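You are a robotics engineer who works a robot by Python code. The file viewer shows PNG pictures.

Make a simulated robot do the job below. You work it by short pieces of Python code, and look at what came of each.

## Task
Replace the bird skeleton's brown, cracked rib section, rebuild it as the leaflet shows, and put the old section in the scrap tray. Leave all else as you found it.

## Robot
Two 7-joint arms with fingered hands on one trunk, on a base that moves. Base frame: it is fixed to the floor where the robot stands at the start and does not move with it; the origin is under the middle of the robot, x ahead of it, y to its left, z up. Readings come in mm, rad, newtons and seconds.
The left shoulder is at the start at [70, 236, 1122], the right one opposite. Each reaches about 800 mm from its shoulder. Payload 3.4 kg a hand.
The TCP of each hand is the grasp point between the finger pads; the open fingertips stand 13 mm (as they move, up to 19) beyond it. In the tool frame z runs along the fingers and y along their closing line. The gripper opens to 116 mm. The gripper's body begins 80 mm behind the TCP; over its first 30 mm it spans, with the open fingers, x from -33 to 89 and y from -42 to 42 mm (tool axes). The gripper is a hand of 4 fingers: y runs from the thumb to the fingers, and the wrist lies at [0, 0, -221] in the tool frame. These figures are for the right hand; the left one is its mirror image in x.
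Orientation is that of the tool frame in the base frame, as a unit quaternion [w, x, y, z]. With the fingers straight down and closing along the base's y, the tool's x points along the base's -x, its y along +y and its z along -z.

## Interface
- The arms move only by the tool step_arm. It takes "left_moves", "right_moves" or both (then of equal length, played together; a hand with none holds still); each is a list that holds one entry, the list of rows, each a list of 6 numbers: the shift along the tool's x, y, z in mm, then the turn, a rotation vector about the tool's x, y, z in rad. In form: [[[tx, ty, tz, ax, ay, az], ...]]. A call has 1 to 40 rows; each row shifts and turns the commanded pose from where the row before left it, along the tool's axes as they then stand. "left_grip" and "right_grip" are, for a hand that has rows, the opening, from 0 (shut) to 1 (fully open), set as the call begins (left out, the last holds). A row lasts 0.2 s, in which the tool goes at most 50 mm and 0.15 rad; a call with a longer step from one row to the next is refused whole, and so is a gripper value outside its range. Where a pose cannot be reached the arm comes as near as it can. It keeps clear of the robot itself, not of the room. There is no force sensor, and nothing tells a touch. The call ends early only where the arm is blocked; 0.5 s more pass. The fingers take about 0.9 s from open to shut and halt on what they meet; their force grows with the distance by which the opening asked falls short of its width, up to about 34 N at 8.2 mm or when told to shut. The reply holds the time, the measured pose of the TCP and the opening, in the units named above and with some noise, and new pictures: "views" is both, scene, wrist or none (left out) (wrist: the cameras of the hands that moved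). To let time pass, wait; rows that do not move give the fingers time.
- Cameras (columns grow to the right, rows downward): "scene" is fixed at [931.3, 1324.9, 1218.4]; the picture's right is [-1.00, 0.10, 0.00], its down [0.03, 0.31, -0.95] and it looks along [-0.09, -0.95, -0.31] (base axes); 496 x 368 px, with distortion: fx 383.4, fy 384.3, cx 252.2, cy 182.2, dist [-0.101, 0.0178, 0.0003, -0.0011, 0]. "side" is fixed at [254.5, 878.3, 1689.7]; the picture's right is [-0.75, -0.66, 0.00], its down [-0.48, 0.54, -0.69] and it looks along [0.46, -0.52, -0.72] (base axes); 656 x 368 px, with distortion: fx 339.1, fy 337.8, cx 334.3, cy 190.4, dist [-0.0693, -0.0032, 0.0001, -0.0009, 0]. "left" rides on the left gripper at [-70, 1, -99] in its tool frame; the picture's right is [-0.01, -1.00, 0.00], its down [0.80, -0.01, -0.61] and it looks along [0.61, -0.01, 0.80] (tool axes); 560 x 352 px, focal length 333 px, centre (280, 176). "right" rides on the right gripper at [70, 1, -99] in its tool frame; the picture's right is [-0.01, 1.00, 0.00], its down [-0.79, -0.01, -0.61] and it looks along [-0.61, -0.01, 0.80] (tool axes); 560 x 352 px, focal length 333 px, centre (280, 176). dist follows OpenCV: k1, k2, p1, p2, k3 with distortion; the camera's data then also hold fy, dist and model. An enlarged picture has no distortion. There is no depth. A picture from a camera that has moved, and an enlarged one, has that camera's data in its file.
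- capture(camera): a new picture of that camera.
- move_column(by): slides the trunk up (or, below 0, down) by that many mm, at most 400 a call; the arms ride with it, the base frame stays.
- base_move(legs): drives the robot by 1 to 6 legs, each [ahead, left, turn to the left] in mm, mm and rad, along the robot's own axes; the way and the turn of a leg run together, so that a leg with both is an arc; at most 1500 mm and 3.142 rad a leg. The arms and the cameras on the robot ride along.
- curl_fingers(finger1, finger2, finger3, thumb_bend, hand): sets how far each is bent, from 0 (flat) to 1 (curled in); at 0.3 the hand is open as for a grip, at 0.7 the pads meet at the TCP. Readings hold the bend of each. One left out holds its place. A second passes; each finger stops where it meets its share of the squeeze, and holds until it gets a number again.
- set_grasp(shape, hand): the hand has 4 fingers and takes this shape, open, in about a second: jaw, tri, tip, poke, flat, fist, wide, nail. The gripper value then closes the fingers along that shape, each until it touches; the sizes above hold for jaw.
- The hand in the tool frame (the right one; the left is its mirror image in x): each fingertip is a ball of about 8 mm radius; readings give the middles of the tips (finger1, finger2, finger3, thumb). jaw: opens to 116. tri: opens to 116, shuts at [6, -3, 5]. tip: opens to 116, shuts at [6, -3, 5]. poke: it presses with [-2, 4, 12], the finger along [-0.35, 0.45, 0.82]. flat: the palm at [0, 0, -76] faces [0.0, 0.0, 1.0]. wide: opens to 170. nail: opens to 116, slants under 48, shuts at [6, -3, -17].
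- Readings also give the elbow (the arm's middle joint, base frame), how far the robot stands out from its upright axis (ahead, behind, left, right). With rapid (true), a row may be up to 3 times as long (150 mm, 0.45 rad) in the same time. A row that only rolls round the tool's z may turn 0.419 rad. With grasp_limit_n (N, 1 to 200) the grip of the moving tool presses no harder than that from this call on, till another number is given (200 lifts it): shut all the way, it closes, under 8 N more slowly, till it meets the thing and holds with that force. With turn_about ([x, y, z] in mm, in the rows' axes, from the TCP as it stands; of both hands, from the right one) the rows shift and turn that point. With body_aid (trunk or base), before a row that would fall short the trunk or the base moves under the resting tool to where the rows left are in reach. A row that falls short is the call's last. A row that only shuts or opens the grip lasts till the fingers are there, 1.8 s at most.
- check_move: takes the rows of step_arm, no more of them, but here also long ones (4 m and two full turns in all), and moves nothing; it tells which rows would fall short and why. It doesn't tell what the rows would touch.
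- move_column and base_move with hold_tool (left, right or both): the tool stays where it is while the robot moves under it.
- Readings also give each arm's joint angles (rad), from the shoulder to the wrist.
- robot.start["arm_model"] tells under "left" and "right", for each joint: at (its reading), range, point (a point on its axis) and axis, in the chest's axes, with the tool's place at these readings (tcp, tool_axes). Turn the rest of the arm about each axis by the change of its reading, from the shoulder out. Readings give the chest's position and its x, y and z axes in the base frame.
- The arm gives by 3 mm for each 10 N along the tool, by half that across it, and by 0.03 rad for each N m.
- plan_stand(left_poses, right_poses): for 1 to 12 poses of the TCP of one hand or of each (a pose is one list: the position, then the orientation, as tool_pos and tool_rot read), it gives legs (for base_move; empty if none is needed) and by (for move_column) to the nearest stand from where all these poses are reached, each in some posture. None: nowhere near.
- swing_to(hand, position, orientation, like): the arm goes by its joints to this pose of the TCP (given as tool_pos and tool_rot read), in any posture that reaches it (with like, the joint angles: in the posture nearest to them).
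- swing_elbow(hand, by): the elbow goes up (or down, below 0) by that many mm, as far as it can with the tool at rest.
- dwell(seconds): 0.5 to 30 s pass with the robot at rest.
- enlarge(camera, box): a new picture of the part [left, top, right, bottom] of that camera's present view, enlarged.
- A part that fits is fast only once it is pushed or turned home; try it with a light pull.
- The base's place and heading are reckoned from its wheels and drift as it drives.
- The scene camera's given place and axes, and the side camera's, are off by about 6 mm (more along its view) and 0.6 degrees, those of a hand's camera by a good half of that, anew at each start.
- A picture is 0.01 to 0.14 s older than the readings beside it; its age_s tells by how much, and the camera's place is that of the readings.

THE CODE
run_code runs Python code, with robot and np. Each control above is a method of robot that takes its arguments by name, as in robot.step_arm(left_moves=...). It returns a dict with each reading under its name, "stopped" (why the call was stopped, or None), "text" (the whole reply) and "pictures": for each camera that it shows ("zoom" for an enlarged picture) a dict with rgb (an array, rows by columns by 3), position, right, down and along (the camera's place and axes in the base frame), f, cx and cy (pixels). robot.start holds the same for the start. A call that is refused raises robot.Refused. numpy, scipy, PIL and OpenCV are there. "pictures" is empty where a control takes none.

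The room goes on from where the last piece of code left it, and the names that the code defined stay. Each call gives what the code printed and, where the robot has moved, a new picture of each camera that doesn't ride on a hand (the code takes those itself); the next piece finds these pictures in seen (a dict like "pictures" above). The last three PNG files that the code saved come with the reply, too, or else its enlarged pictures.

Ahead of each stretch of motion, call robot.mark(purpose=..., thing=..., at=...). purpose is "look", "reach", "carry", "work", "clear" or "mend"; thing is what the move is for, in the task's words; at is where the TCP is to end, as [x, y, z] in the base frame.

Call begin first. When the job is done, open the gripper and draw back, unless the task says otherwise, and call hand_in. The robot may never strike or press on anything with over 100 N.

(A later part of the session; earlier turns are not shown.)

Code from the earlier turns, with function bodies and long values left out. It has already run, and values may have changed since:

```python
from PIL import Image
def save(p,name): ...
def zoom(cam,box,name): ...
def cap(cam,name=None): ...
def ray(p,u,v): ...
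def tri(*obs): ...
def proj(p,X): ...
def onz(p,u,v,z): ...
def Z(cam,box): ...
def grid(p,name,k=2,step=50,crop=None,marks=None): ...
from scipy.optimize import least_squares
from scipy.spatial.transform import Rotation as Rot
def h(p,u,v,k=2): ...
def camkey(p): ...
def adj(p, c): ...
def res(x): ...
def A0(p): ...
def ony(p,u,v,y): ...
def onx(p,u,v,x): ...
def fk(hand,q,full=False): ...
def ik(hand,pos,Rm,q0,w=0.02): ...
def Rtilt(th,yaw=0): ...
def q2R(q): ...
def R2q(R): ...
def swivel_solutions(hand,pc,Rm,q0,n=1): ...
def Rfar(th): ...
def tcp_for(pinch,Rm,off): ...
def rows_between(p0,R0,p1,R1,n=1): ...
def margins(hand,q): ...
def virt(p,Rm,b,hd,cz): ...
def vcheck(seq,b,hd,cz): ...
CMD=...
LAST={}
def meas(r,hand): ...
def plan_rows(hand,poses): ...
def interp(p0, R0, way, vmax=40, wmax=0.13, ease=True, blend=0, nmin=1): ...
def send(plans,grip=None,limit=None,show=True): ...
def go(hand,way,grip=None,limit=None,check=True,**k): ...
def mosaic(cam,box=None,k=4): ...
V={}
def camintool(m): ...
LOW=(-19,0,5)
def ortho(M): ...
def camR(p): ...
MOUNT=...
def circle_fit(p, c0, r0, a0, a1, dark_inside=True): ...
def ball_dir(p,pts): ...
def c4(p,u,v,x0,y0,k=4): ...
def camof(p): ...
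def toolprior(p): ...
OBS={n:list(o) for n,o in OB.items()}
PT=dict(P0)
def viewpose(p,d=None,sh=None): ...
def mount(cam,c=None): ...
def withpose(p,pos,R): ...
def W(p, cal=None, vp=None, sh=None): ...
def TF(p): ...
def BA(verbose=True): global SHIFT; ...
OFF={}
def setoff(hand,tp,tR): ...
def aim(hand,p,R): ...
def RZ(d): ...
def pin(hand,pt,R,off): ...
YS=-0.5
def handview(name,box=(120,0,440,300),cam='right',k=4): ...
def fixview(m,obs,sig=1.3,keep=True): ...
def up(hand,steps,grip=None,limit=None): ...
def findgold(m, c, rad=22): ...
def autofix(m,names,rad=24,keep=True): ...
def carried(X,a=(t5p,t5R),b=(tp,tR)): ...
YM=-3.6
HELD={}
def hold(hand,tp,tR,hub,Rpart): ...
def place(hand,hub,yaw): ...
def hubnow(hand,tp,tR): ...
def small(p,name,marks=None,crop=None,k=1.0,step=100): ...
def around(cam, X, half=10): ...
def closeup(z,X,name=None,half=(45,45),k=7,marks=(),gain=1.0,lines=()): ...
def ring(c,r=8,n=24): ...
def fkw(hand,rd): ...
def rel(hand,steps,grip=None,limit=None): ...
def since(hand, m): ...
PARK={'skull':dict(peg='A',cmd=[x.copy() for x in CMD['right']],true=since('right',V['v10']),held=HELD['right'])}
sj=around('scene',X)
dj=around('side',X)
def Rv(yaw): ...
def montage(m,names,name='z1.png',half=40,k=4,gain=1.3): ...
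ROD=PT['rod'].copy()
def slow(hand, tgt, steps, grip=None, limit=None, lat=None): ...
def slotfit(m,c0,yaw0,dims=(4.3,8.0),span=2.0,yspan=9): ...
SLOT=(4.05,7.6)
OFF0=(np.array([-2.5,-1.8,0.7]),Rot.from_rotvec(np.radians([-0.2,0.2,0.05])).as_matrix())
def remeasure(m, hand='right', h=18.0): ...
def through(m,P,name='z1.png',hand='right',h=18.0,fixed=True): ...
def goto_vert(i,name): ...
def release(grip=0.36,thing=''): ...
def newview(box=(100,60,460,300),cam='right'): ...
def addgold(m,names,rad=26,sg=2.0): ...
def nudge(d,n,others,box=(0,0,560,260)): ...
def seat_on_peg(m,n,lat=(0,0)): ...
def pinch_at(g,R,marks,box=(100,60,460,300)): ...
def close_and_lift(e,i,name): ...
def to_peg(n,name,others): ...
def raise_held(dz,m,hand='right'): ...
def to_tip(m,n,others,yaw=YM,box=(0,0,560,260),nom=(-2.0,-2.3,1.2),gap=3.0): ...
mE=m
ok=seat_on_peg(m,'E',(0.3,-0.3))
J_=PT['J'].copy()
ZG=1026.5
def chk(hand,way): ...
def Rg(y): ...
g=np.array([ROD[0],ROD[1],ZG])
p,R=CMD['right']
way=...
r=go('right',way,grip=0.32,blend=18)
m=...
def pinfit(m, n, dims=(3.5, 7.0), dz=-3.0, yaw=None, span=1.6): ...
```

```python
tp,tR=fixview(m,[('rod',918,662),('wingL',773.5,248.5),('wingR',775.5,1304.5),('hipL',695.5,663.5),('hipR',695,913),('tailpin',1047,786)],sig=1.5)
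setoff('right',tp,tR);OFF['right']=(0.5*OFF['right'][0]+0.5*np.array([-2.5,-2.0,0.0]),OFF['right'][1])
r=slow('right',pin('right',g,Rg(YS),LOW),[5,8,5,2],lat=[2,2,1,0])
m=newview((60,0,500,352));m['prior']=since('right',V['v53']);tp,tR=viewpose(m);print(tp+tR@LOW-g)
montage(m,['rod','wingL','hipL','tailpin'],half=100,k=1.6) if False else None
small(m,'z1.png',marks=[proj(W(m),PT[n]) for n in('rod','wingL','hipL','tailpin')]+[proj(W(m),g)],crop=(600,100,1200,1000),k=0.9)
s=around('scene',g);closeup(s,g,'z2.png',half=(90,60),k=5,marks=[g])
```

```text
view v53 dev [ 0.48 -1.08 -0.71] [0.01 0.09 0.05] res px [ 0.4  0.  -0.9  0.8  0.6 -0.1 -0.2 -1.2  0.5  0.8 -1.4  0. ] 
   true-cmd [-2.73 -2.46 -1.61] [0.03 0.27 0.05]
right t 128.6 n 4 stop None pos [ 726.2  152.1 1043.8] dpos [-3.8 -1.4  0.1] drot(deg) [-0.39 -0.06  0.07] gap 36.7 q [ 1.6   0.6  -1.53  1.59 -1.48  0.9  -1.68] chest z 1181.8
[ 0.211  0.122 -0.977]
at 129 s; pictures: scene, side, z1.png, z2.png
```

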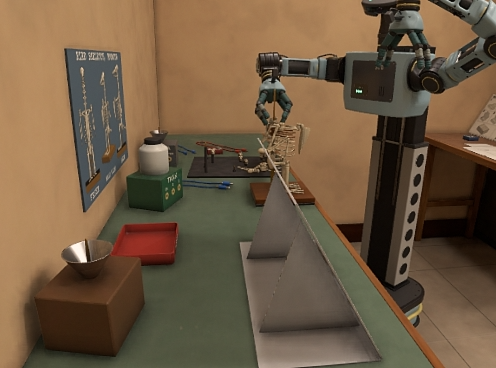

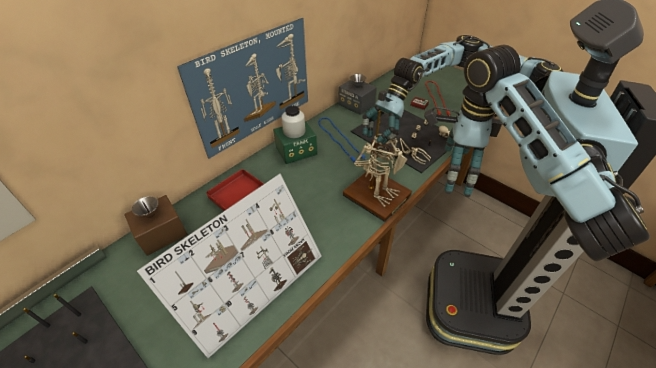

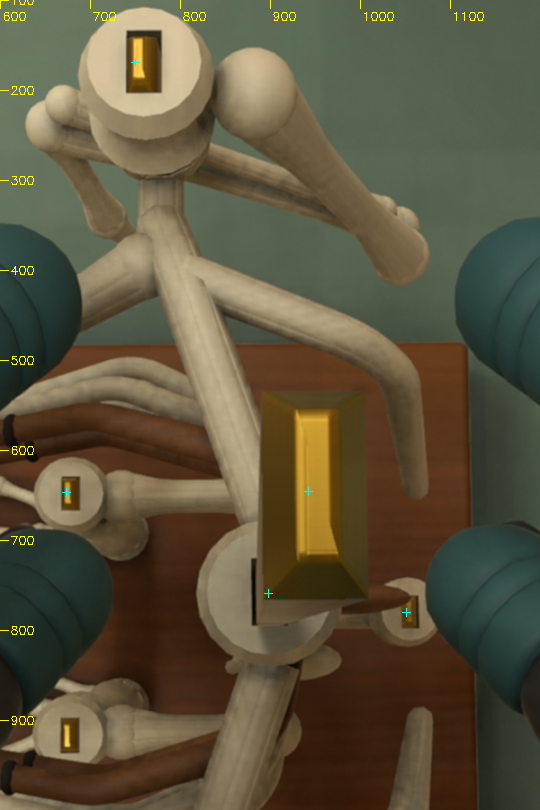

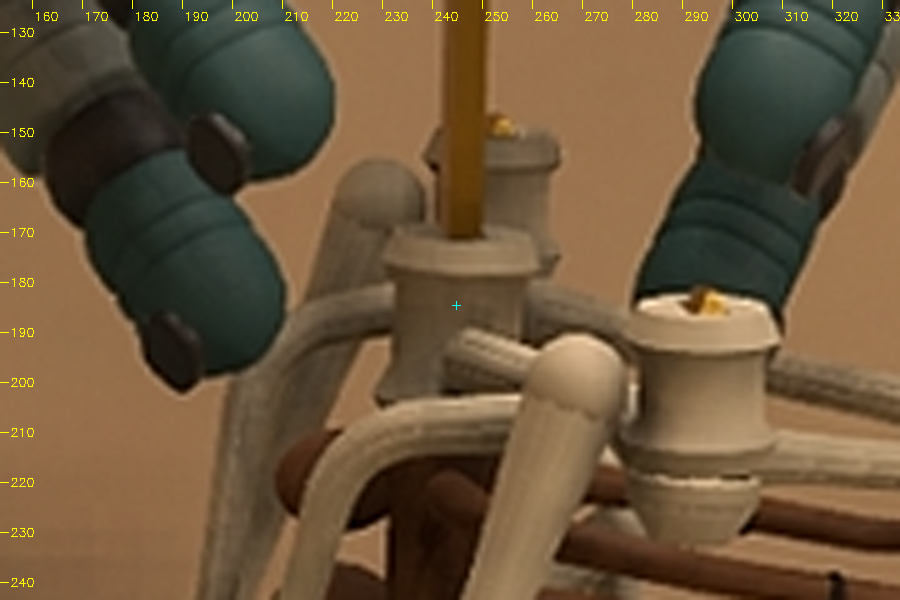

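```python
p,R=CMD['right']
r=send({'right':[(p+[0,0,-2.0],R)]*8},{'right':0},limit=8);print(r['right_fingertips'])
mg0=newview((60,0,500,352))
robot.mark(purpose='work',thing='shoulder frame (slide it off the rod)',at=[727,152,1168])
r=up('right',[2,3,5,6,4]);print(r['right_fingertips'])
mg1=newview((60,0,500,352))
Image.fromarray(np.hstack([small(x,None,crop=(600,60,1150,1000),k=0.8) for x in(mg0,mg1)])).save('z1.png')
s=mosaic('scene',[245,85,320,185],6);small(s,'z2.png',k=1.5)
```

```text
right t 130.6 n 8 stop None pos [ 728.4  151.5 1041.6] dpos [-1.6 -2.  -0.1] drot(deg) [-0.46 -0.08 -0.11] gap 1.9 q [ 1.6   0.6  -1.53  1.59 -1.48  0.9  -1.68] chest z 1181.8
[[19.5, 7.5, 4.0], [-19.6, 13.6, 4.0], [-18.7, -14.0, 5.8], [18.6, -4.9, 4.5]]
right t 132.4 n 5 stop None pos [ 727.7  151.6 1060.2] dpos [-2.3 -1.9 -1.5] drot(deg) [-0.49 -0.11 -0.03] gap 1.8 q [ 1.62  0.6  -1.51  1.59 -1.46  0.94 -1.68] chest z 1181.8
[[19.5, 7.5, 4.0], [-18.9, 13.0, 5.2], [-18.9, -13.8, 4.2], [18.8, -4.2, 4.2]]
at 132 s; pictures: scene, side, z1.png, z2.png
```

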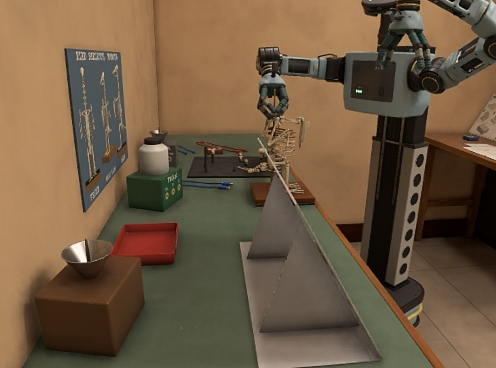

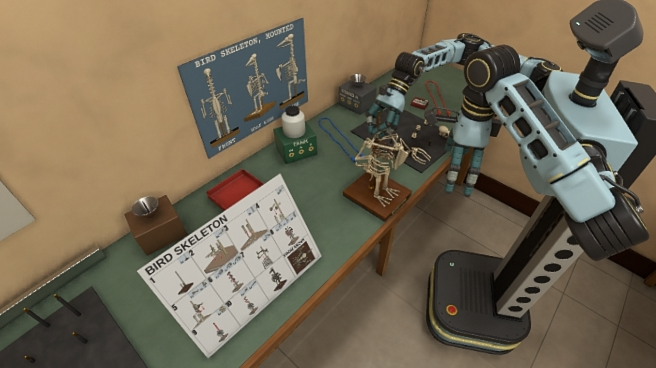

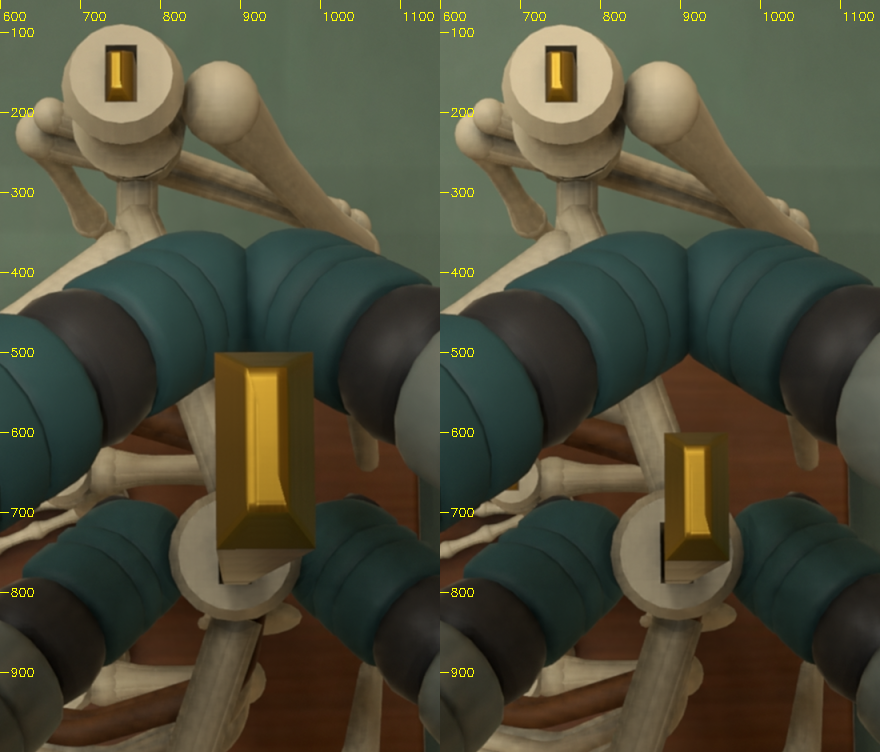

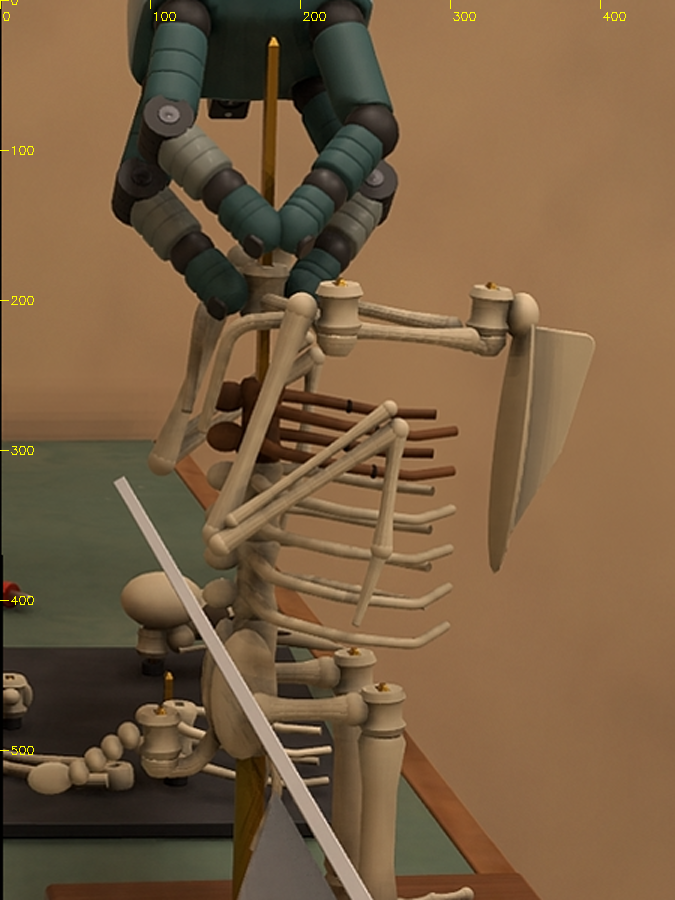

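```python
r=up('right',[4,9,13,15,15,15,12,8,5,2]);print(r['right_fingertips'])
mg2=newview((60,0,500,352));sa=mosaic('scene',[245,55,320,135],6)
r=robot.dwell(seconds=2);LAST['right']=r
mg3=newview((60,0,500,352));sb=mosaic('scene',[245,55,320,135],6)
Image.fromarray(np.hstack([small(x,None,crop=(680,80,1050,900),k=0.9) for x in(mg1,mg2,mg3)])).save('z1.png')
Image.fromarray(np.hstack([small(x,None,k=1.3) for x in(sa,sb)])).save('z2.png')
```

```text
right t 134.8 n 10 stop None pos [ 726.5  150.6 1160. ] dpos [-3.5 -2.9  0.3] drot(deg) [-0.57 -0.03 -0.  ] gap 1.8 q [ 1.78  0.54 -1.42  1.48 -1.34  1.12 -1.69] chest z 1185.6
[[19.5, 7.5, 4.0], [-18.9, 13.0, 5.2], [-18.9, -13.8, 4.2], [18.8, -4.2, 4.2]]
at 137 s; pictures: scene, side, z1.png, z2.png
```

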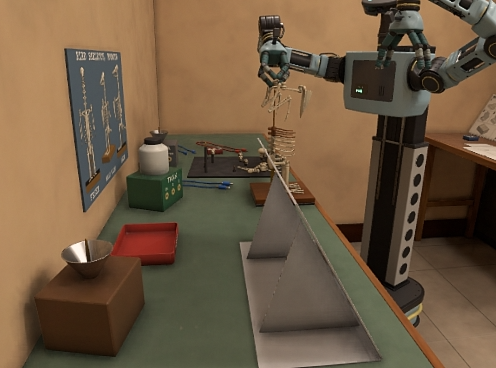

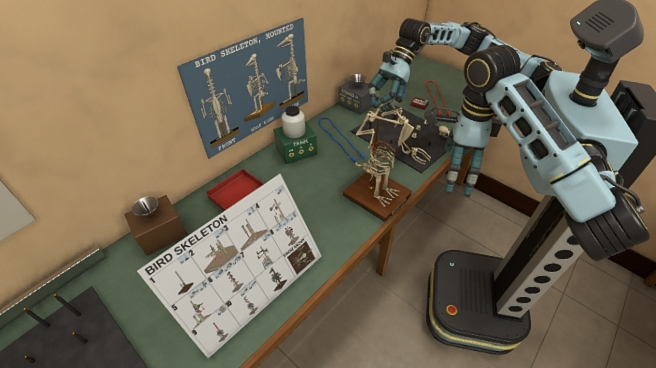

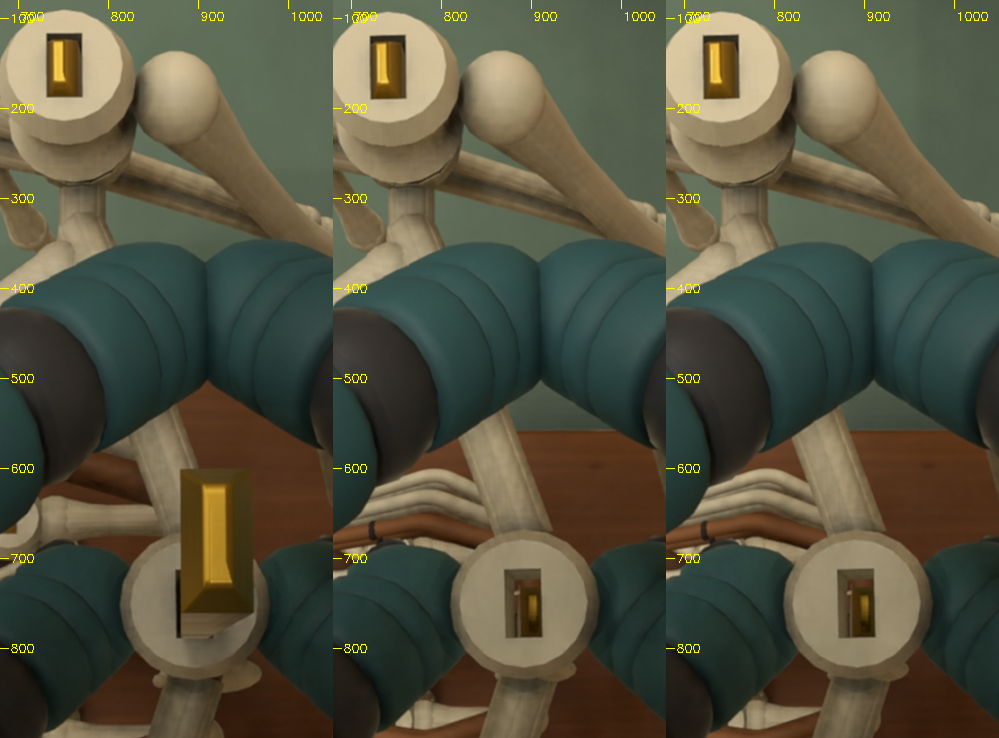

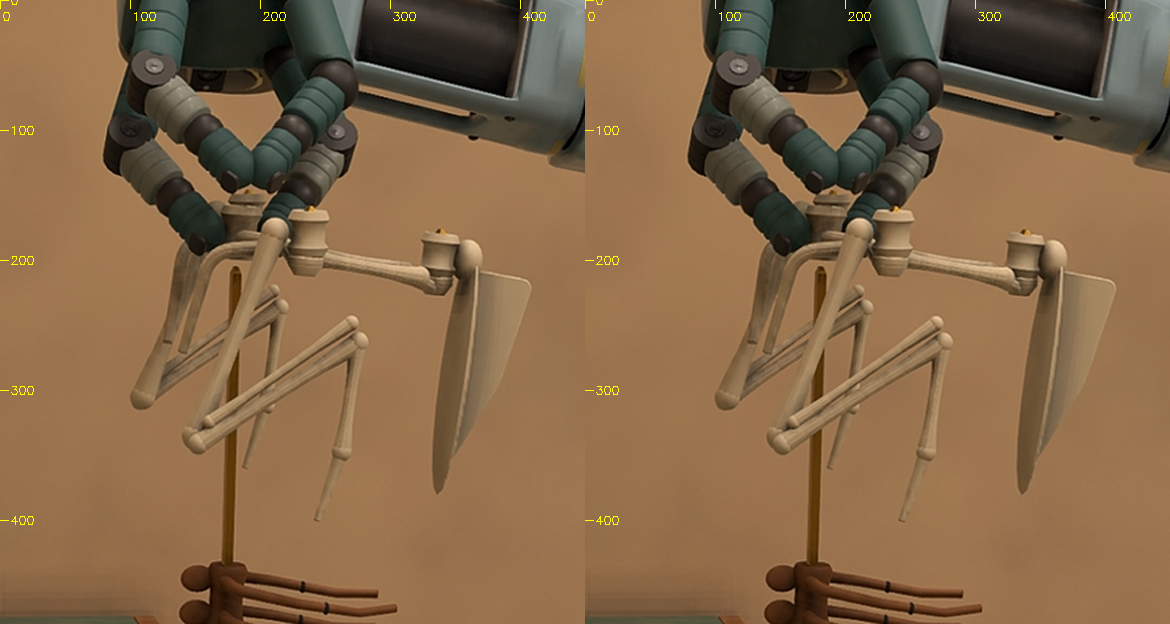

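```python
def fitpart(model,obs,R0,t0):
    # model: name -> point in the part's frame (origin: socket's bottom); obs: (name,picture,u,v)
    def f(x):
        R=Rot.from_rotvec(x[:3]).as_matrix()@R0
        return np.r_[np.concatenate([(proj(W(p),t0+x[3:]+R@model[n])-[u,v])/(0.7 if camof(p) in('scene','side') else 1.5) for n,p,u,v in obs]),x[:3]/0.3,x[3:]/20]
    s=least_squares(f,np.zeros(6),x_scale=[.01]*3+[1]*3);R=Rot.from_rotvec(s.x[:3]).as_matrix()@R0
    print('res',s.fun[:-6].round(1),'t',(t0+s.x[3:]).round(2),'rot',np.degrees(Rot.from_matrix(R).as_rotvec()).round(2));return R,t0+s.x[3:]
O=np.array([ROD[0],ROD[1],1015.8]);GM={n:RZ(-YS)@(PT[n]-O) for n in('wingL','wingR','stpin')};GM['top']=np.array([0,0,18.]);print(GM)
m=mg3;tp,tR=viewpose(m)
t0=tp+tR@LOW-[0,0,8.7];R0=RZ(YS+1)@Rot.from_euler('y',-2,degrees=True).as_matrix()
sd=mosaic('side',[350,85,430,150],6)
def multi(items,name='z1.png',half=20,k=6,gain=1.2):
    ims=[]
    for p,X in items:
        c=proj(W(p),X);H,Wd=p['rgb'].shape[:2];hf=half*(1 if camof(p) in('scene','side') else 2);kk=k*half/hf
        x0=int(np.clip(c[0]-hf,0,Wd-2*hf));y0=int(np.clip(c[1]-hf,0,H-2*hf));mm=dict(p);mm['rgb']=(p['rgb']*gain).clip(0,255).astype(np.uint8)
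        ims.append(small(mm,None,marks=[c],crop=(x0,y0,x0+2*hf,y0+2*hf),k=kk,step=10*hf//half));print(camof(p),c.round(1),end='; ')
    while len(ims)%5 and len(ims)>5: ims.append(np.zeros_like(ims[0]))
    Image.fromarray(np.vstack([np.hstack(ims[i:i+5]) for i in range(0,len(ims),5)])).save(name);print()
P_=lambda n:t0+R0@GM[n]
multi([(m,P_('wingL')),(m,P_('top')),(sb,P_('wingL')),(sb,P_('wingR')),(sb,P_('stpin')),(sd,P_('wingL')),(sd,P_('stpin')),(m,ROD),(sb,ROD)])
```

```text
{'wingL': array([-14.444,  60.036,  20.865]), 'wingR': array([-14.467, -60.519,  20.633]), 'stpin': array([-80.322,  -0.238,  10.685]), 'top': array([ 0.,  0., 18.])}
right [734.8 167.7]; right [894.3 755.2]; scene [238.9 161.9]; scene [190.7 149.9]; scene [338.5 181.6]; side [140.5 174.2]; side [327.3 193.1]; right [905.3 755.3]; scene [181.1 204.7];
at 137 s; pictures: z1.png
```

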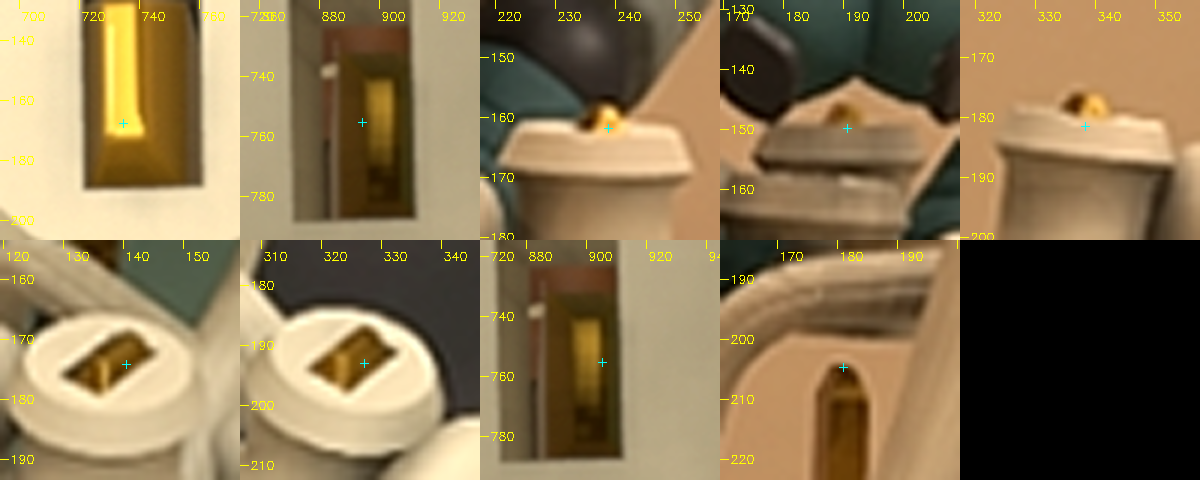

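```python
m['reading']=LAST['right']
tp,tR=fixview(m,[('rod',900.5,759)],keep=False)
Rp,t=fitpart(GM,[('wingL',m,734,149),('top',m,891.3,749.5),('wingL',sb,237.7,158),('wingR',sb,190.3,145.8),('stpin',sb,338.2,176.3),('wingL',sd,138,172.5),('stpin',sd,325.5,191)],R0,t0)
hold('right',tp,tR,t,Rp);print(HELD['right'][0]);setoff('right',tp,tR)
robot.mark(purpose='carry',thing='shoulder frame with wings and breastbone',at=place('right',J_-[0,0,18],YM)[0].round().tolist())
way=[place('right',t+[0,0,25],YS),place('right',t+[105,-98,22],-1.5),place('right',(905,-90,1090),YM),place('right',J_+[0,0,125],YM)]
r=go('right',way,vmax=24,blend=12)
if r:
    m=newview((60,0,500,352));print(r['right_fingertips'])
    Image.fromarray(np.hstack([small(x,None,crop=(680,80,1050,900),k=0.7) for x in(mg3,m)])).save('z1.png')
    s=mosaic('scene',[185,90,275,185],6);small(s,'z2.png',k=1.3)
```

```text
view v58 dev [0.54 0.36 0.02] [ 0. -0.  0.] res px [ 0.2 -0.1] 
   true-cmd [-3.1  -2.48 -0.34] [-0.36 -0.09  0.05]
res [ 0.2  1.3  0.7 -1.7  0.6  0.1  1.3  0.1  1.   1.2  0.2 -1.7  0.3 -1.2] t [ 726.63  140.85 1136.23] rot [-0.14 -1.73  0.18]
[-22.998  -0.33   10.547]
right t 141.9 n 19 stop None pos [ 943.2 -130.6 1058.4] dpos [-1.6 -1.8  1.4] drot(deg) [-0.09  0.14  0.34] gap 1.8 q [ 1.51  0.92 -1.29  0.89 -1.1   1.38 -2.63] chest z 1183.3
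[[19.5, 7.5, 4.0], [-18.9, 13.0, 5.2], [-18.9, -13.8, 4.2], [18.8, -4.2, 4.2]]
at 142 s; pictures: scene, side, z1.png, z2.png
```

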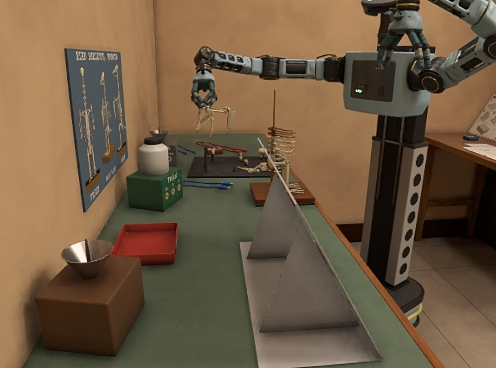

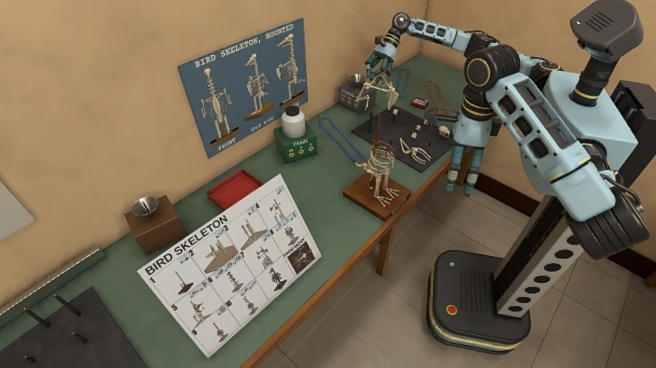

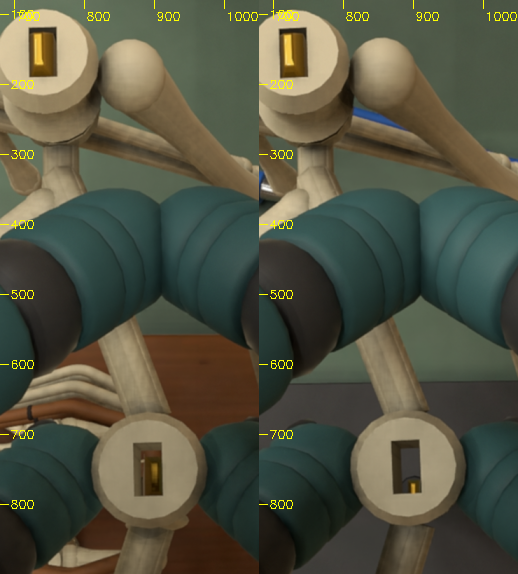

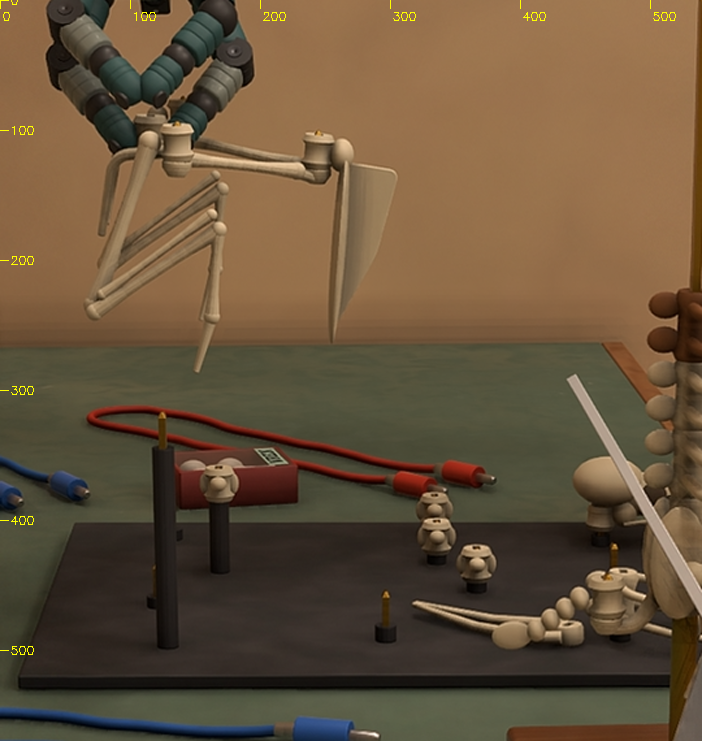

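```python
o,Rr=HELD['right'];tp,tR=viewpose(m);HELD['right']=(o,tR.T@RZ(1.2)@tR@Rr)
OFF['right']=(np.array([-1.9,-2.0,1.0]),Rot.from_rotvec(np.radians([-0.15,0.05,0.1])).as_matrix())
r=slow('right',place('right',J_+[0,0,20],YM),[8,17,22,22,18,11,5,2],lat=[1,1,1,1,0,0,0,0])
def girdle_view(P,sbox,dbox):
    global gm,gs,gd,gt0,gR0
    gm=newview((60,0,500,352));tp,tR=viewpose(gm);o,Rr=HELD['right'];gt0=tp+tR@o;gR0=tR@Rr
    gs=mosaic('scene',sbox,6);gd=mosaic('side',dbox,6);P_=lambda n:gt0+gR0@GM[n]
    multi([(gm,P_('wingL')+[0,2,0]),(gm,P_('top')),(gm,P),(gs,P_('wingL')),(gs,P_('wingR')),(gs,P_('stpin')),(gs,P),(gd,P_('wingL')),(gd,P_('stpin'))],half=22,k=5.4)
girdle_view(J_,[185,105,270,170],[335,85,445,150])
```

```text
right t 143.8 n 8 stop None pos [ 942.5 -131.   950.2] dpos [-1.3 -1.7 -0.4] drot(deg) [-0.24  0.03  0.02] gap 1.8 q [ 1.31  0.93 -1.33  0.92 -1.04  1.17 -2.74] chest z 1184.3
right [719.9 135.3]; right [892.4 747. ]; right [898.2 759.3]; scene [141.2 182.7]; scene [149.9 148.7]; scene [249.5 180.9]; scene [124.3 226.3]; side [188.6 136.2]; side [323.1 152.4];
at 144 s; pictures: scene, side, z1.png
```

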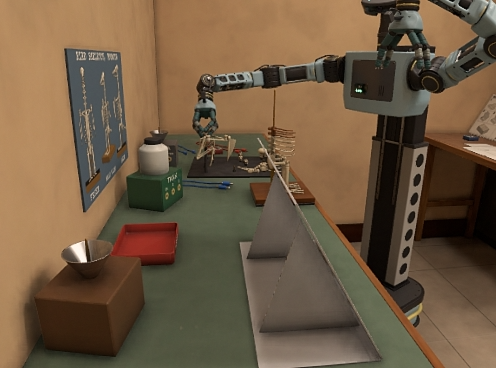

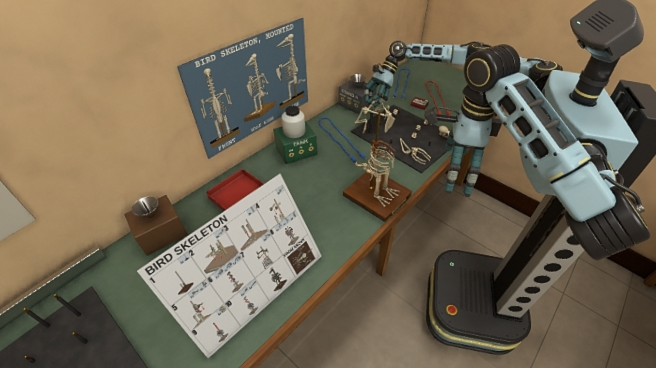

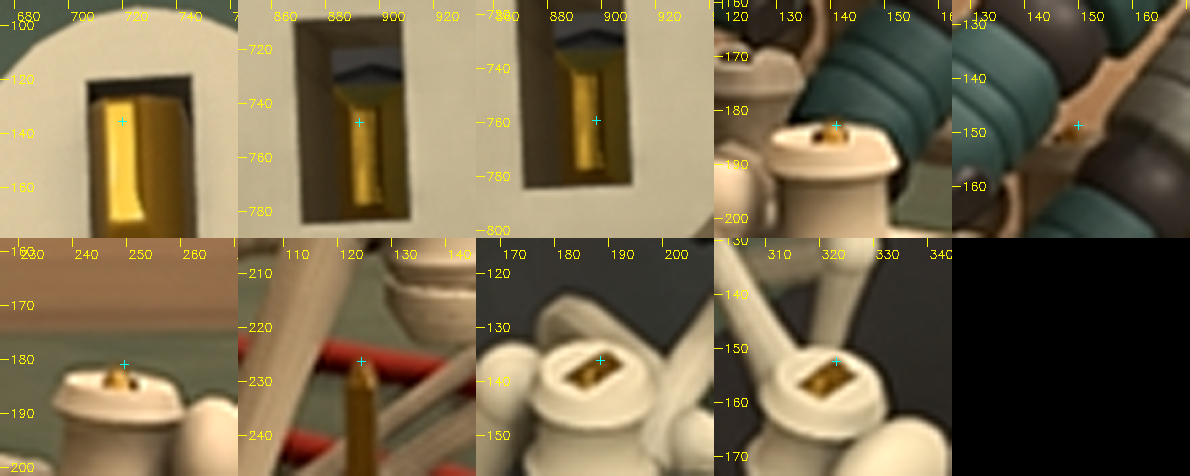

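```python
tp,tR=fixview(gm,[('J',895.5,760)],keep=False)
Rp,t=fitpart(GM,[('wingL',gm,719.7,150.5),('top',gm,890.3,745.7),('wingL',gs,140.3,182.3),('wingR',gs,148.8,148.8),('stpin',gs,248.7,181.7),('wingL',gd,187.5,137),('stpin',gd,321.6,154.5)],gR0,gt0)
hold('right',tp,tR,t,Rp);print(t-J_)
setoff('right',tp,tR)
r=slow('right',place('right',J_+[0,0,2.8],YM),[5,6,4,2],lat=[2,2,1,0])
m=newview((200,120,370,250));m['prior']=since('right',gm);remeasure(m);through(m,J_)
```

```text
view v60 dev [ 0.33  0.05 -0.  ] [ 0. -0.  0.] res px [ 0.1 -0. ] 
   true-cmd [-1.56 -1.93 -0.15] [-0.23  0.06  0.11]
res [ 0.4  0.4  0.5 -1.   0.7  0.4  1.2  0.   0.5  1.1  0.8 -1.3  0.8 -1.2] t [ 940.57 -140.96  927.64] rot [-0.04 -0.86 -3.62]
[ 0.509  0.318 19.165]
right t 145.0 n 4 stop None pos [ 940.9 -130.9  934.7] dpos [-2.7 -1.3  0.4] drot(deg) [-0.17 -0.21 -0.03] gap 1.8 q [ 1.28  0.91 -1.32  0.89 -1.03  1.16 -2.77] chest z 1184.3
slot moved [-0.16 -0.1   0.  ] yaw -0.3 score 22.4
hub-P [-1.04  0.73  2.87] pin px [346.  278.6] bottom px [335.5 272.2]
at 145 s; pictures: scene, side, z1.png
```

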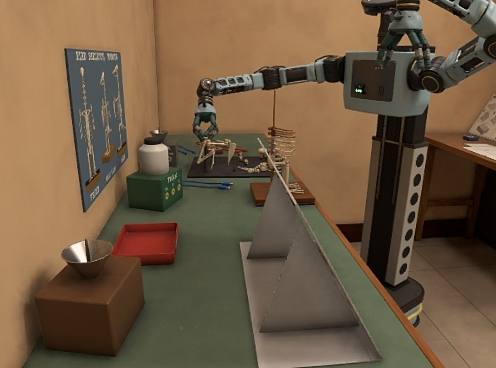

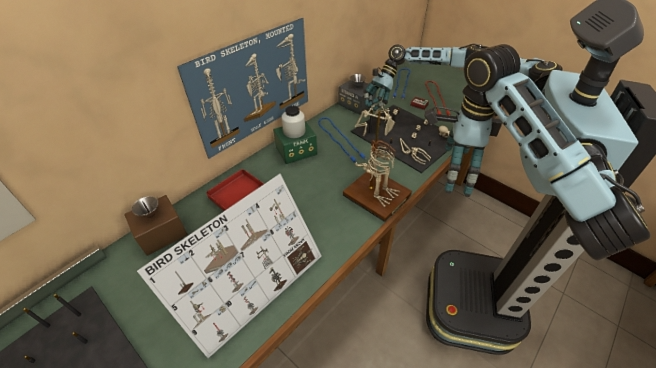

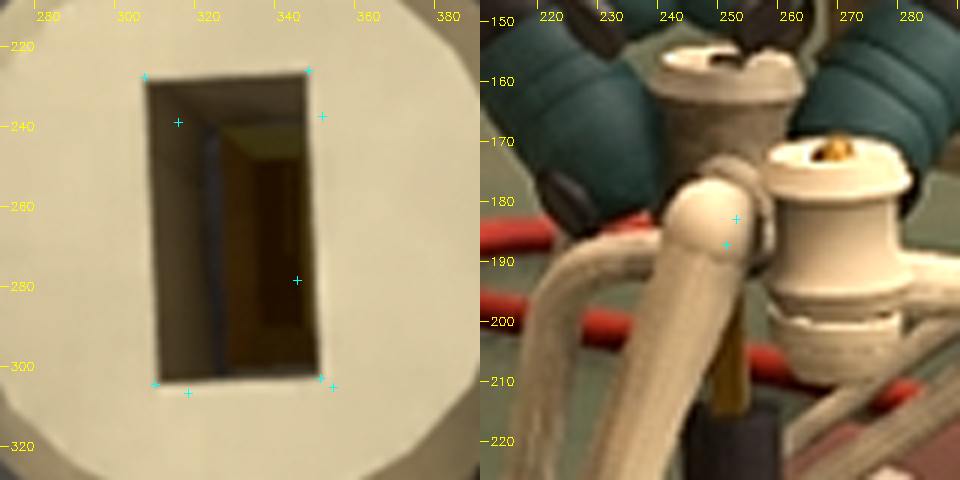

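```python
r=rel('right',[[0,0.2,-3],[0,0.1,-4],[0,0,-5.5],[0,0,-5],[0,0,-3]]);print(r['right_fingertips'])
m2=newview((200,120,370,250));m2['prior']=since('right',gm);remeasure(m2);through(m2,J_)
s=mosaic('scene',[185,115,270,182],6);small(s,'z2.png',k=1.4)
```

```text
right t 146.5 n 5 stop None pos [ 939.8 -132.9  915.6] dpos [-3.8 -3.6  1.8] drot(deg) [-0.1  -0.2   0.15] gap 1.8 q [ 1.24  0.89 -1.32  0.85 -1.02  1.14 -2.81] chest z 1184.3
[[19.5, 7.5, 4.0], [-18.9, 13.0, 5.2], [-18.6, -13.1, 4.5], [18.8, -4.2, 4.2]]
slot moved [0.81 0.2  0.  ] yaw 0.2 score 0.9
hub-P [ -0.36  -0.8  -17.95] pin px [341.  254.4] bottom px [342.5 269.7]
at 147 s; pictures: scene, side, z1.png, z2.png
```

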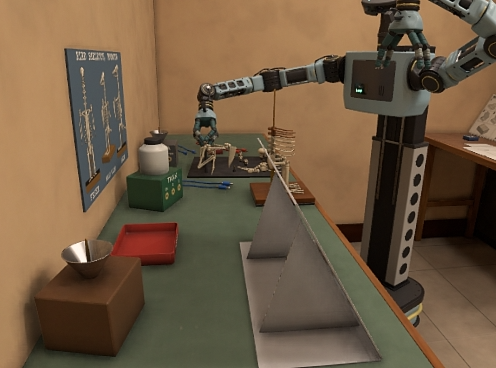

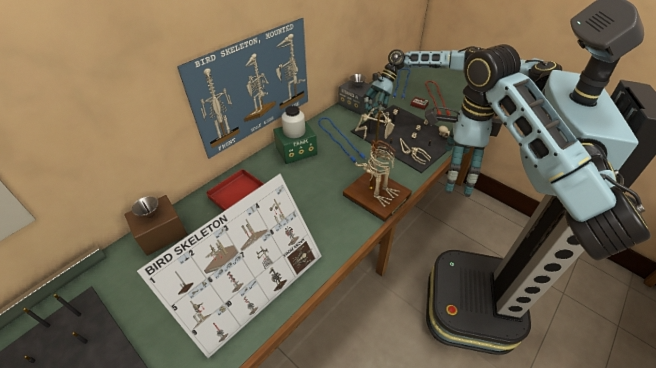

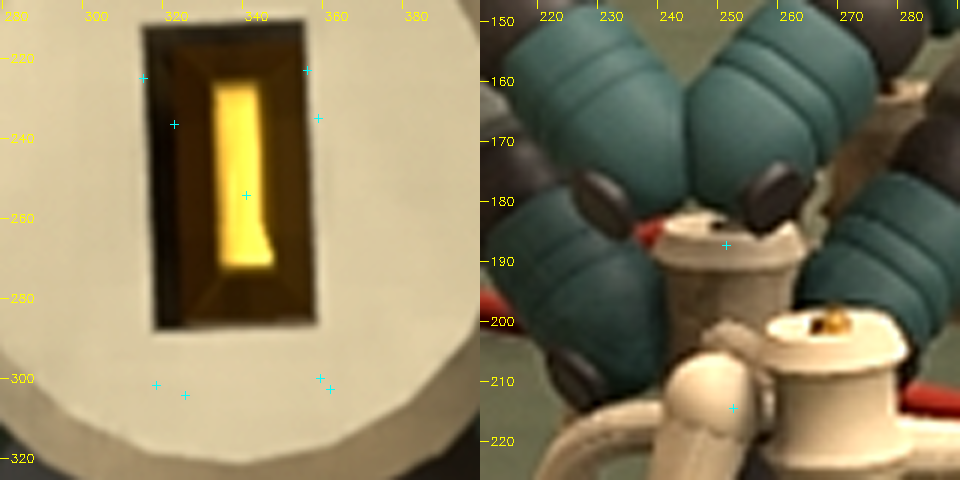

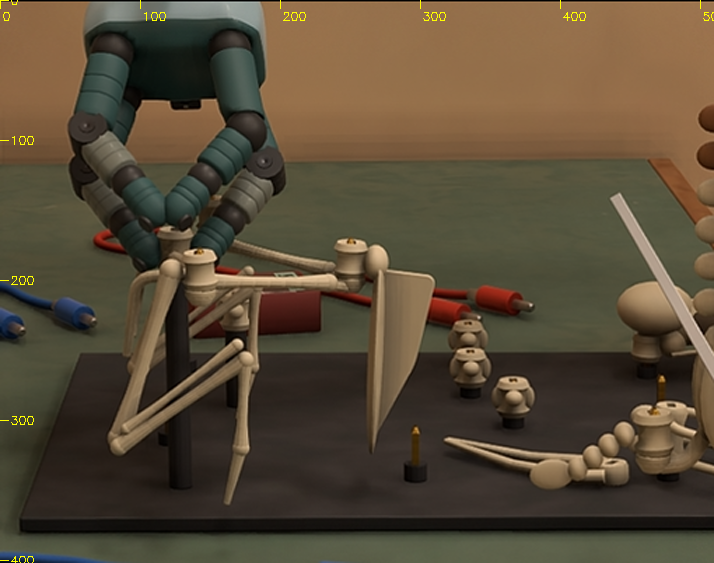

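```python
r=rel('right',[[0,1.4,-1.3]])
PARK['girdle']=dict(cmd=[x.copy() for x in CMD['right']])
release(0.32,'shoulder frame')
Xb=np.array([695,140.5,1000.]);sB=around('scene',Xb);dB=around('side',Xb)
Image.fromarray(np.hstack([closeup(sB,Xb,None,half=(105,60),k=3),closeup(dB,Xb,None,half=(90,60),k=3)])).save('z1.png')
small(mE,'z2.png',crop=(0,60,1250,720),k=0.9)
```

```text
right t 147.0 n 1 stop None pos [ 939.9 -132.2  914.7] dpos [-3.7 -4.3  2.2] drot(deg) [-0.17 -0.21 -0.03] gap 1.5 q [ 1.24  0.88 -1.32  0.84 -1.02  1.14 -2.81] chest z 1185.2
right t 148.1 n 1 stop None pos [ 940.5 -130.8  912. ] dpos [-3.1 -2.9 -0.5] drot(deg) [-0.17 -0.21 -0.03] gap 36.0 q [ 1.24  0.88 -1.32  0.84 -1.02  1.14 -2.81] chest z 1184.4
at 148 s; pictures: scene, side, z1.png, z2.png
```

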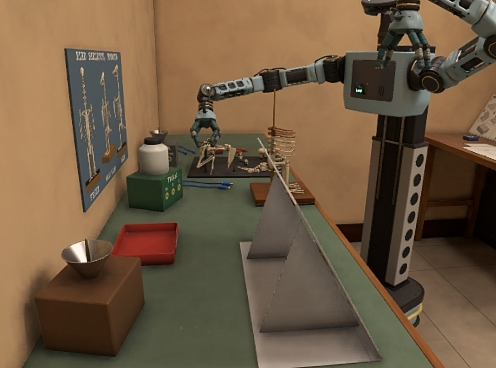

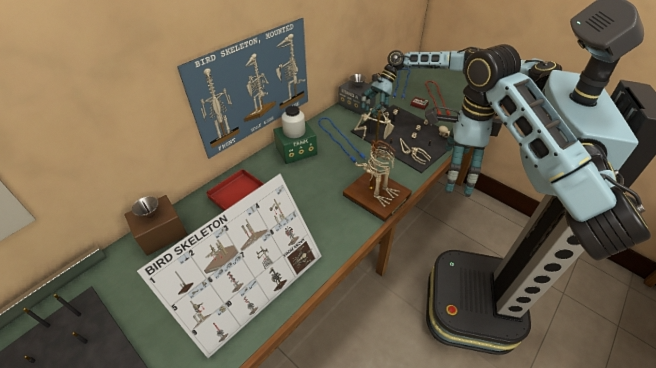

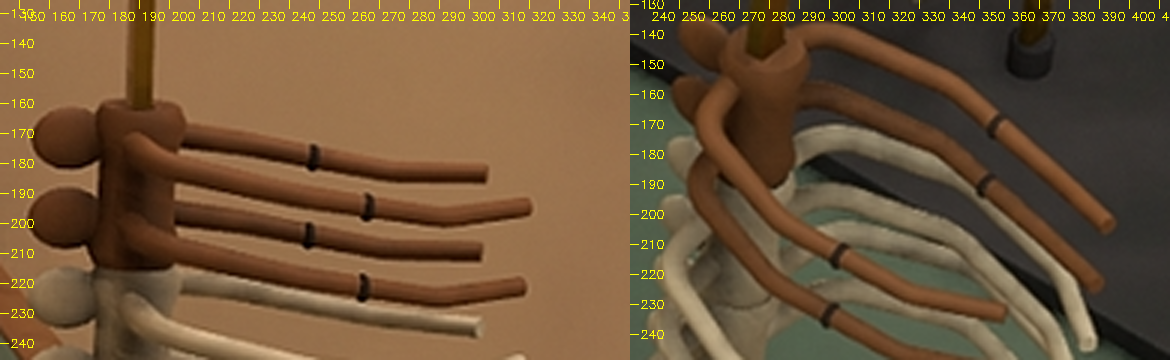

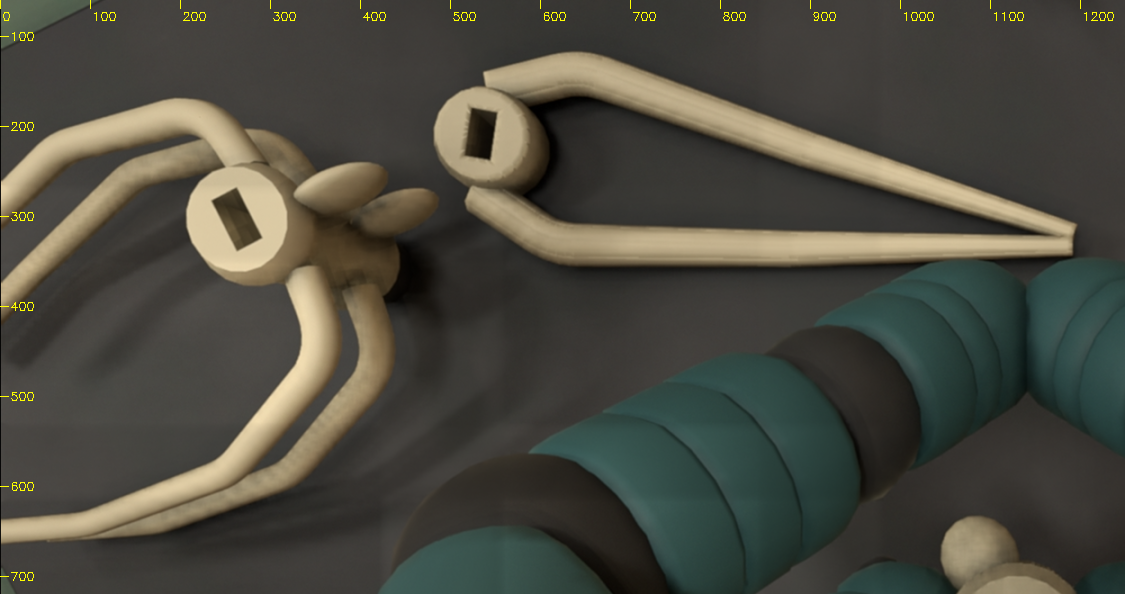

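```python
def cu(z,X,half,k,U,Vv,dx=0):
    c=proj(W(z),X);x0,y0=max(int(c[0]-half[0]),0),max(int(c[1]-half[1]),0);return (W(z),x0+(U-dx+.5)/k-.5,y0+(Vv+.5)/k-.5)
S=lambda U,Vv:cu(sB,Xb,(105,60),3,U,Vv);D=lambda U,Vv:cu(dB,Xb,(90,60),3,U,Vv,630)
for n,a,b in[('crackLU',(368,207),(840,255)),('crackLL',(362,288),(829,315)),('crackRU',(313,157),(997,125)),('crackRL',(308,236),(985,186)),('tipLU',(532,206),(1005,313)),('tipRU',(488,174),(1112,227)),('hub top',(141,107),(766,50))]: print(n,tri(S(*a),D(*b)))
print('hub bottom',ony(*S(137,270),148))
for U,Vv in[(290,196),(283,276)]: print('apex side',ony(*S(U,Vv),166.5))
OBS['K'].append((mE,262,303,1.5));OBS['jawhub']=[(mE,532.5,207.5,1.5),(sj,312.5,181.7),(dj,352,221.5)];OBS['jawtip2']=[(mE,1192,326,2.5),(sj,190.5,165),(dj,310,142.5)]
BA(False);K_=PT['K'].copy();print(K_,PT['jawhub'],PT['jawtip2'],PT['rod'])
w=W(mE)
for uv,z in[((355,445),814),((250,583),812),((97,640),810),((200,187),814),((58,223),812)]: print(uv,(RZ(-YM)@(onz(w,*uv,z)-K_)).round(1))
c,yw,sc,cn=slotfit(mE,K_,YM,SLOT,span=1,yspan=6);print(c,yw,sc)
c,yw,sc,cn=slotfit(mE,PT['jawhub'],-39.7,SLOT,span=1,yspan=6);print(c,yw,sc)
```

```text
crackLU (array([ 691.1,  164.5, 1000.3]), array([0.4, 0.4]))
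crackLL (array([691.6, 164.7, 986.3]), array([0.4, 0.4]))
crackRU (array([ 690.9,  116.3, 1000.5]), array([0.3, 0.3]))
crackRL (array([691.3, 116.6, 986.3]), array([0.3, 0.3]))
tipLU (array([660.7, 157.3, 999.1]), array([0.7, 0.7]))
tipRU (array([660.5, 124.2, 998.5]), array([0.2, 0.2]))
hub top (array([ 726.6,  140.1, 1013.5]), array([0.1, 0.1]))
hub bottom [727.797 148.    986.273]
apex side [ 704.985  166.5   1002.415]
apex side [705.679 166.5   988.546]
[ 709.104 -134.675  824.286] [ 737.916 -128.505  798.538] [ 811.097 -188.498  795.05 ] [ 727.172  140.53  1130.389]
(355, 445) [ -2.5 -16.3 -10.3]
(250, 583) [-24.2 -25.4 -12.3]
(97, 640) [-47.3 -22.4 -14.3]
(200, 187) [ -5.   21.8 -10.3]
(58, 223) [-24.7  27.1 -12.3]
[ 709.123 -134.788  824.286] -3.524896528705944 20.35463523864746
[ 738.232 -128.811  798.538] -39.15634798220827 2.655285120010376
at 148 s; pictures: none, as the robot has not moved
```

```python
ROD=PT['rod'].copy();LOWL=(19,0,5);TR=47
MOUNT['left']=(np.array([-70.0,1.0,-99.0]),ortho(np.array([[-0.0097,-1,-0.0012],[0.7953,-0.007,-0.6061],[0.6061,-0.0068,0.7954]]).T))
gB=np.array([ROD[0],ROD[1],995.3])+RZ(YS)@[-25,0,0];RB=RZ(YS)@Rtilt(TR)
gK=np.array([K_[0],K_[1],805.8])+RZ(YM)@[-25,0,0];RK=RZ(YM)@Rfar(TR)
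print(LAST['right']['left_tool_pos'],LAST['right']['left_tool_rot'],CMD['left'][0])
OFF['left']=(np.array([-1.5,-0.5,0.5]),np.eye(3));OFF['right']=OFF0
wl=[pin('left',gB+[-75,12,95],RB,LOWL),pin('left',gB+[-12,0,62],RB,LOWL),pin('left',gB+[0,0,45],RB,LOWL),pin('left',gB+[0,0,26],RB,LOWL)]
p,R=CMD['right']
wr=[(p+[0,-8,55],R),pin('right',(790,-165,950),RZ(35)@Rfar(45),LOW),pin('right',gK+[0,0,75],RK,LOW),pin('right',gK+[0,0,26],RK,LOW)]
pl=interp(*CMD['left'],wl,blend=15);pr=interp(*CMD['right'],wr,blend=18);n=max(len(pl),len(pr));print(len(pl),len(pr))
pl=interp(*CMD['left'],wl,blend=15,nmin=n);pr=interp(*CMD['right'],wr,blend=18,nmin=n)
c=robot.check_move(left_moves=[plan_rows('left',pl)],right_moves=[plan_rows('right',pr)]);print(c['text'])
```

```text
[409.1, 316.6, 1217.2] [0.001, -0.24, 0.971, 0.0] [ 410.8  318.5 1214.7]
12 16
every row is in reach
left fingertips at the last pose, as now bent (base frame): [[727.0, 205.0, 1050.0], [701.0, 205.0, 1022.0], [700.0, 73.0, 1023.0], [726.0, 73.0, 1051.0]]
right fingertips at the last pose, as now bent (base frame): [[708.0, -162.0, 859.0], [683.0, -161.0, 831.0], [686.0, -107.0, 831.0], [712.0, -110.0, 859.0]]
at 148 s; pictures: scene, side
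```

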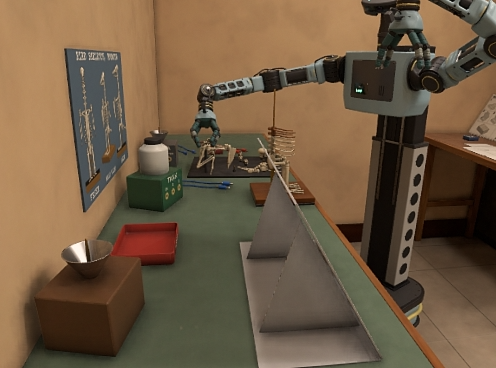

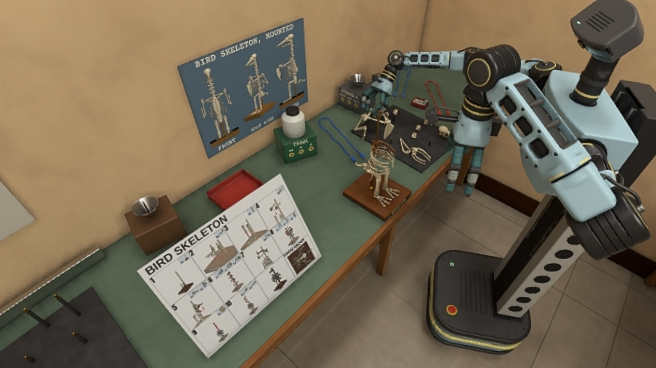

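```python
robot.mark(purpose='reach',thing='brown rib section (left hand) and new rib section (right hand)',at=tcp_for(gB,RB,LOWL).round().tolist())
r=send({'left':pl,'right':pr},{'left':0.69,'right':0.69})
mL=newview((40,0,520,352),'left');mK=newview((40,0,520,352),'right')
Image.fromarray(np.hstack([small(mL,None,k=0.36,step=200,marks=[proj(W(mL),X) for X in(ROD,PT['tailpin'],PT['hipL'],PT['hipR'],[ROD[0],ROD[1],1013.5])]),small(mK,None,k=0.36,step=200,marks=[proj(W(mK),X) for X in(K_,PT['jawhub'])])])).save('z1.png')
print(camintool(mL),r['left_fingertips'])
sL=mosaic('scene',[255,95,338,157],6);tp,tR=viewpose(mL)
small(sL,'z2.png',k=2,step=50,marks=[proj(W(sL),tp+tR@[x,y,5]) for x in(-19,19) for y in(-48,48)])
```

```text
left t 152.6 n 16 stop None pos [ 712.   138.7 1039.8] dpos [-1.  -2.5  1.7] drot(deg) [-0.09  0.33 -0.16] gap 80.0 q [ 1.96  0.52 -1.96  1.93 -2.11  0.83 -0.35] chest z 1185.5
right t 152.6 n 16 stop None pos [ 692.5 -135.3  849.7] dpos [-3.4 -3.4  1.3] drot(deg) [-0.28  0.02  0.37] gap 81.4 q [ 1.33  0.87 -2.07  2.32 -2.86  1.7   0.66] chest z 1185.5
(array([ -69.472,    1.624, -100.214]), array([ 0.604, -0.005,  0.797]), array([-0.009, -1.   ,  0.001])) [[-19.3, 48.0, 4.5], [19.0, 47.6, 4.8], [19.0, -47.5, 6.0], [-19.2, -47.9, 5.0]]
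at 153 s; pictures: scene, side, z1.png, z2.png
```

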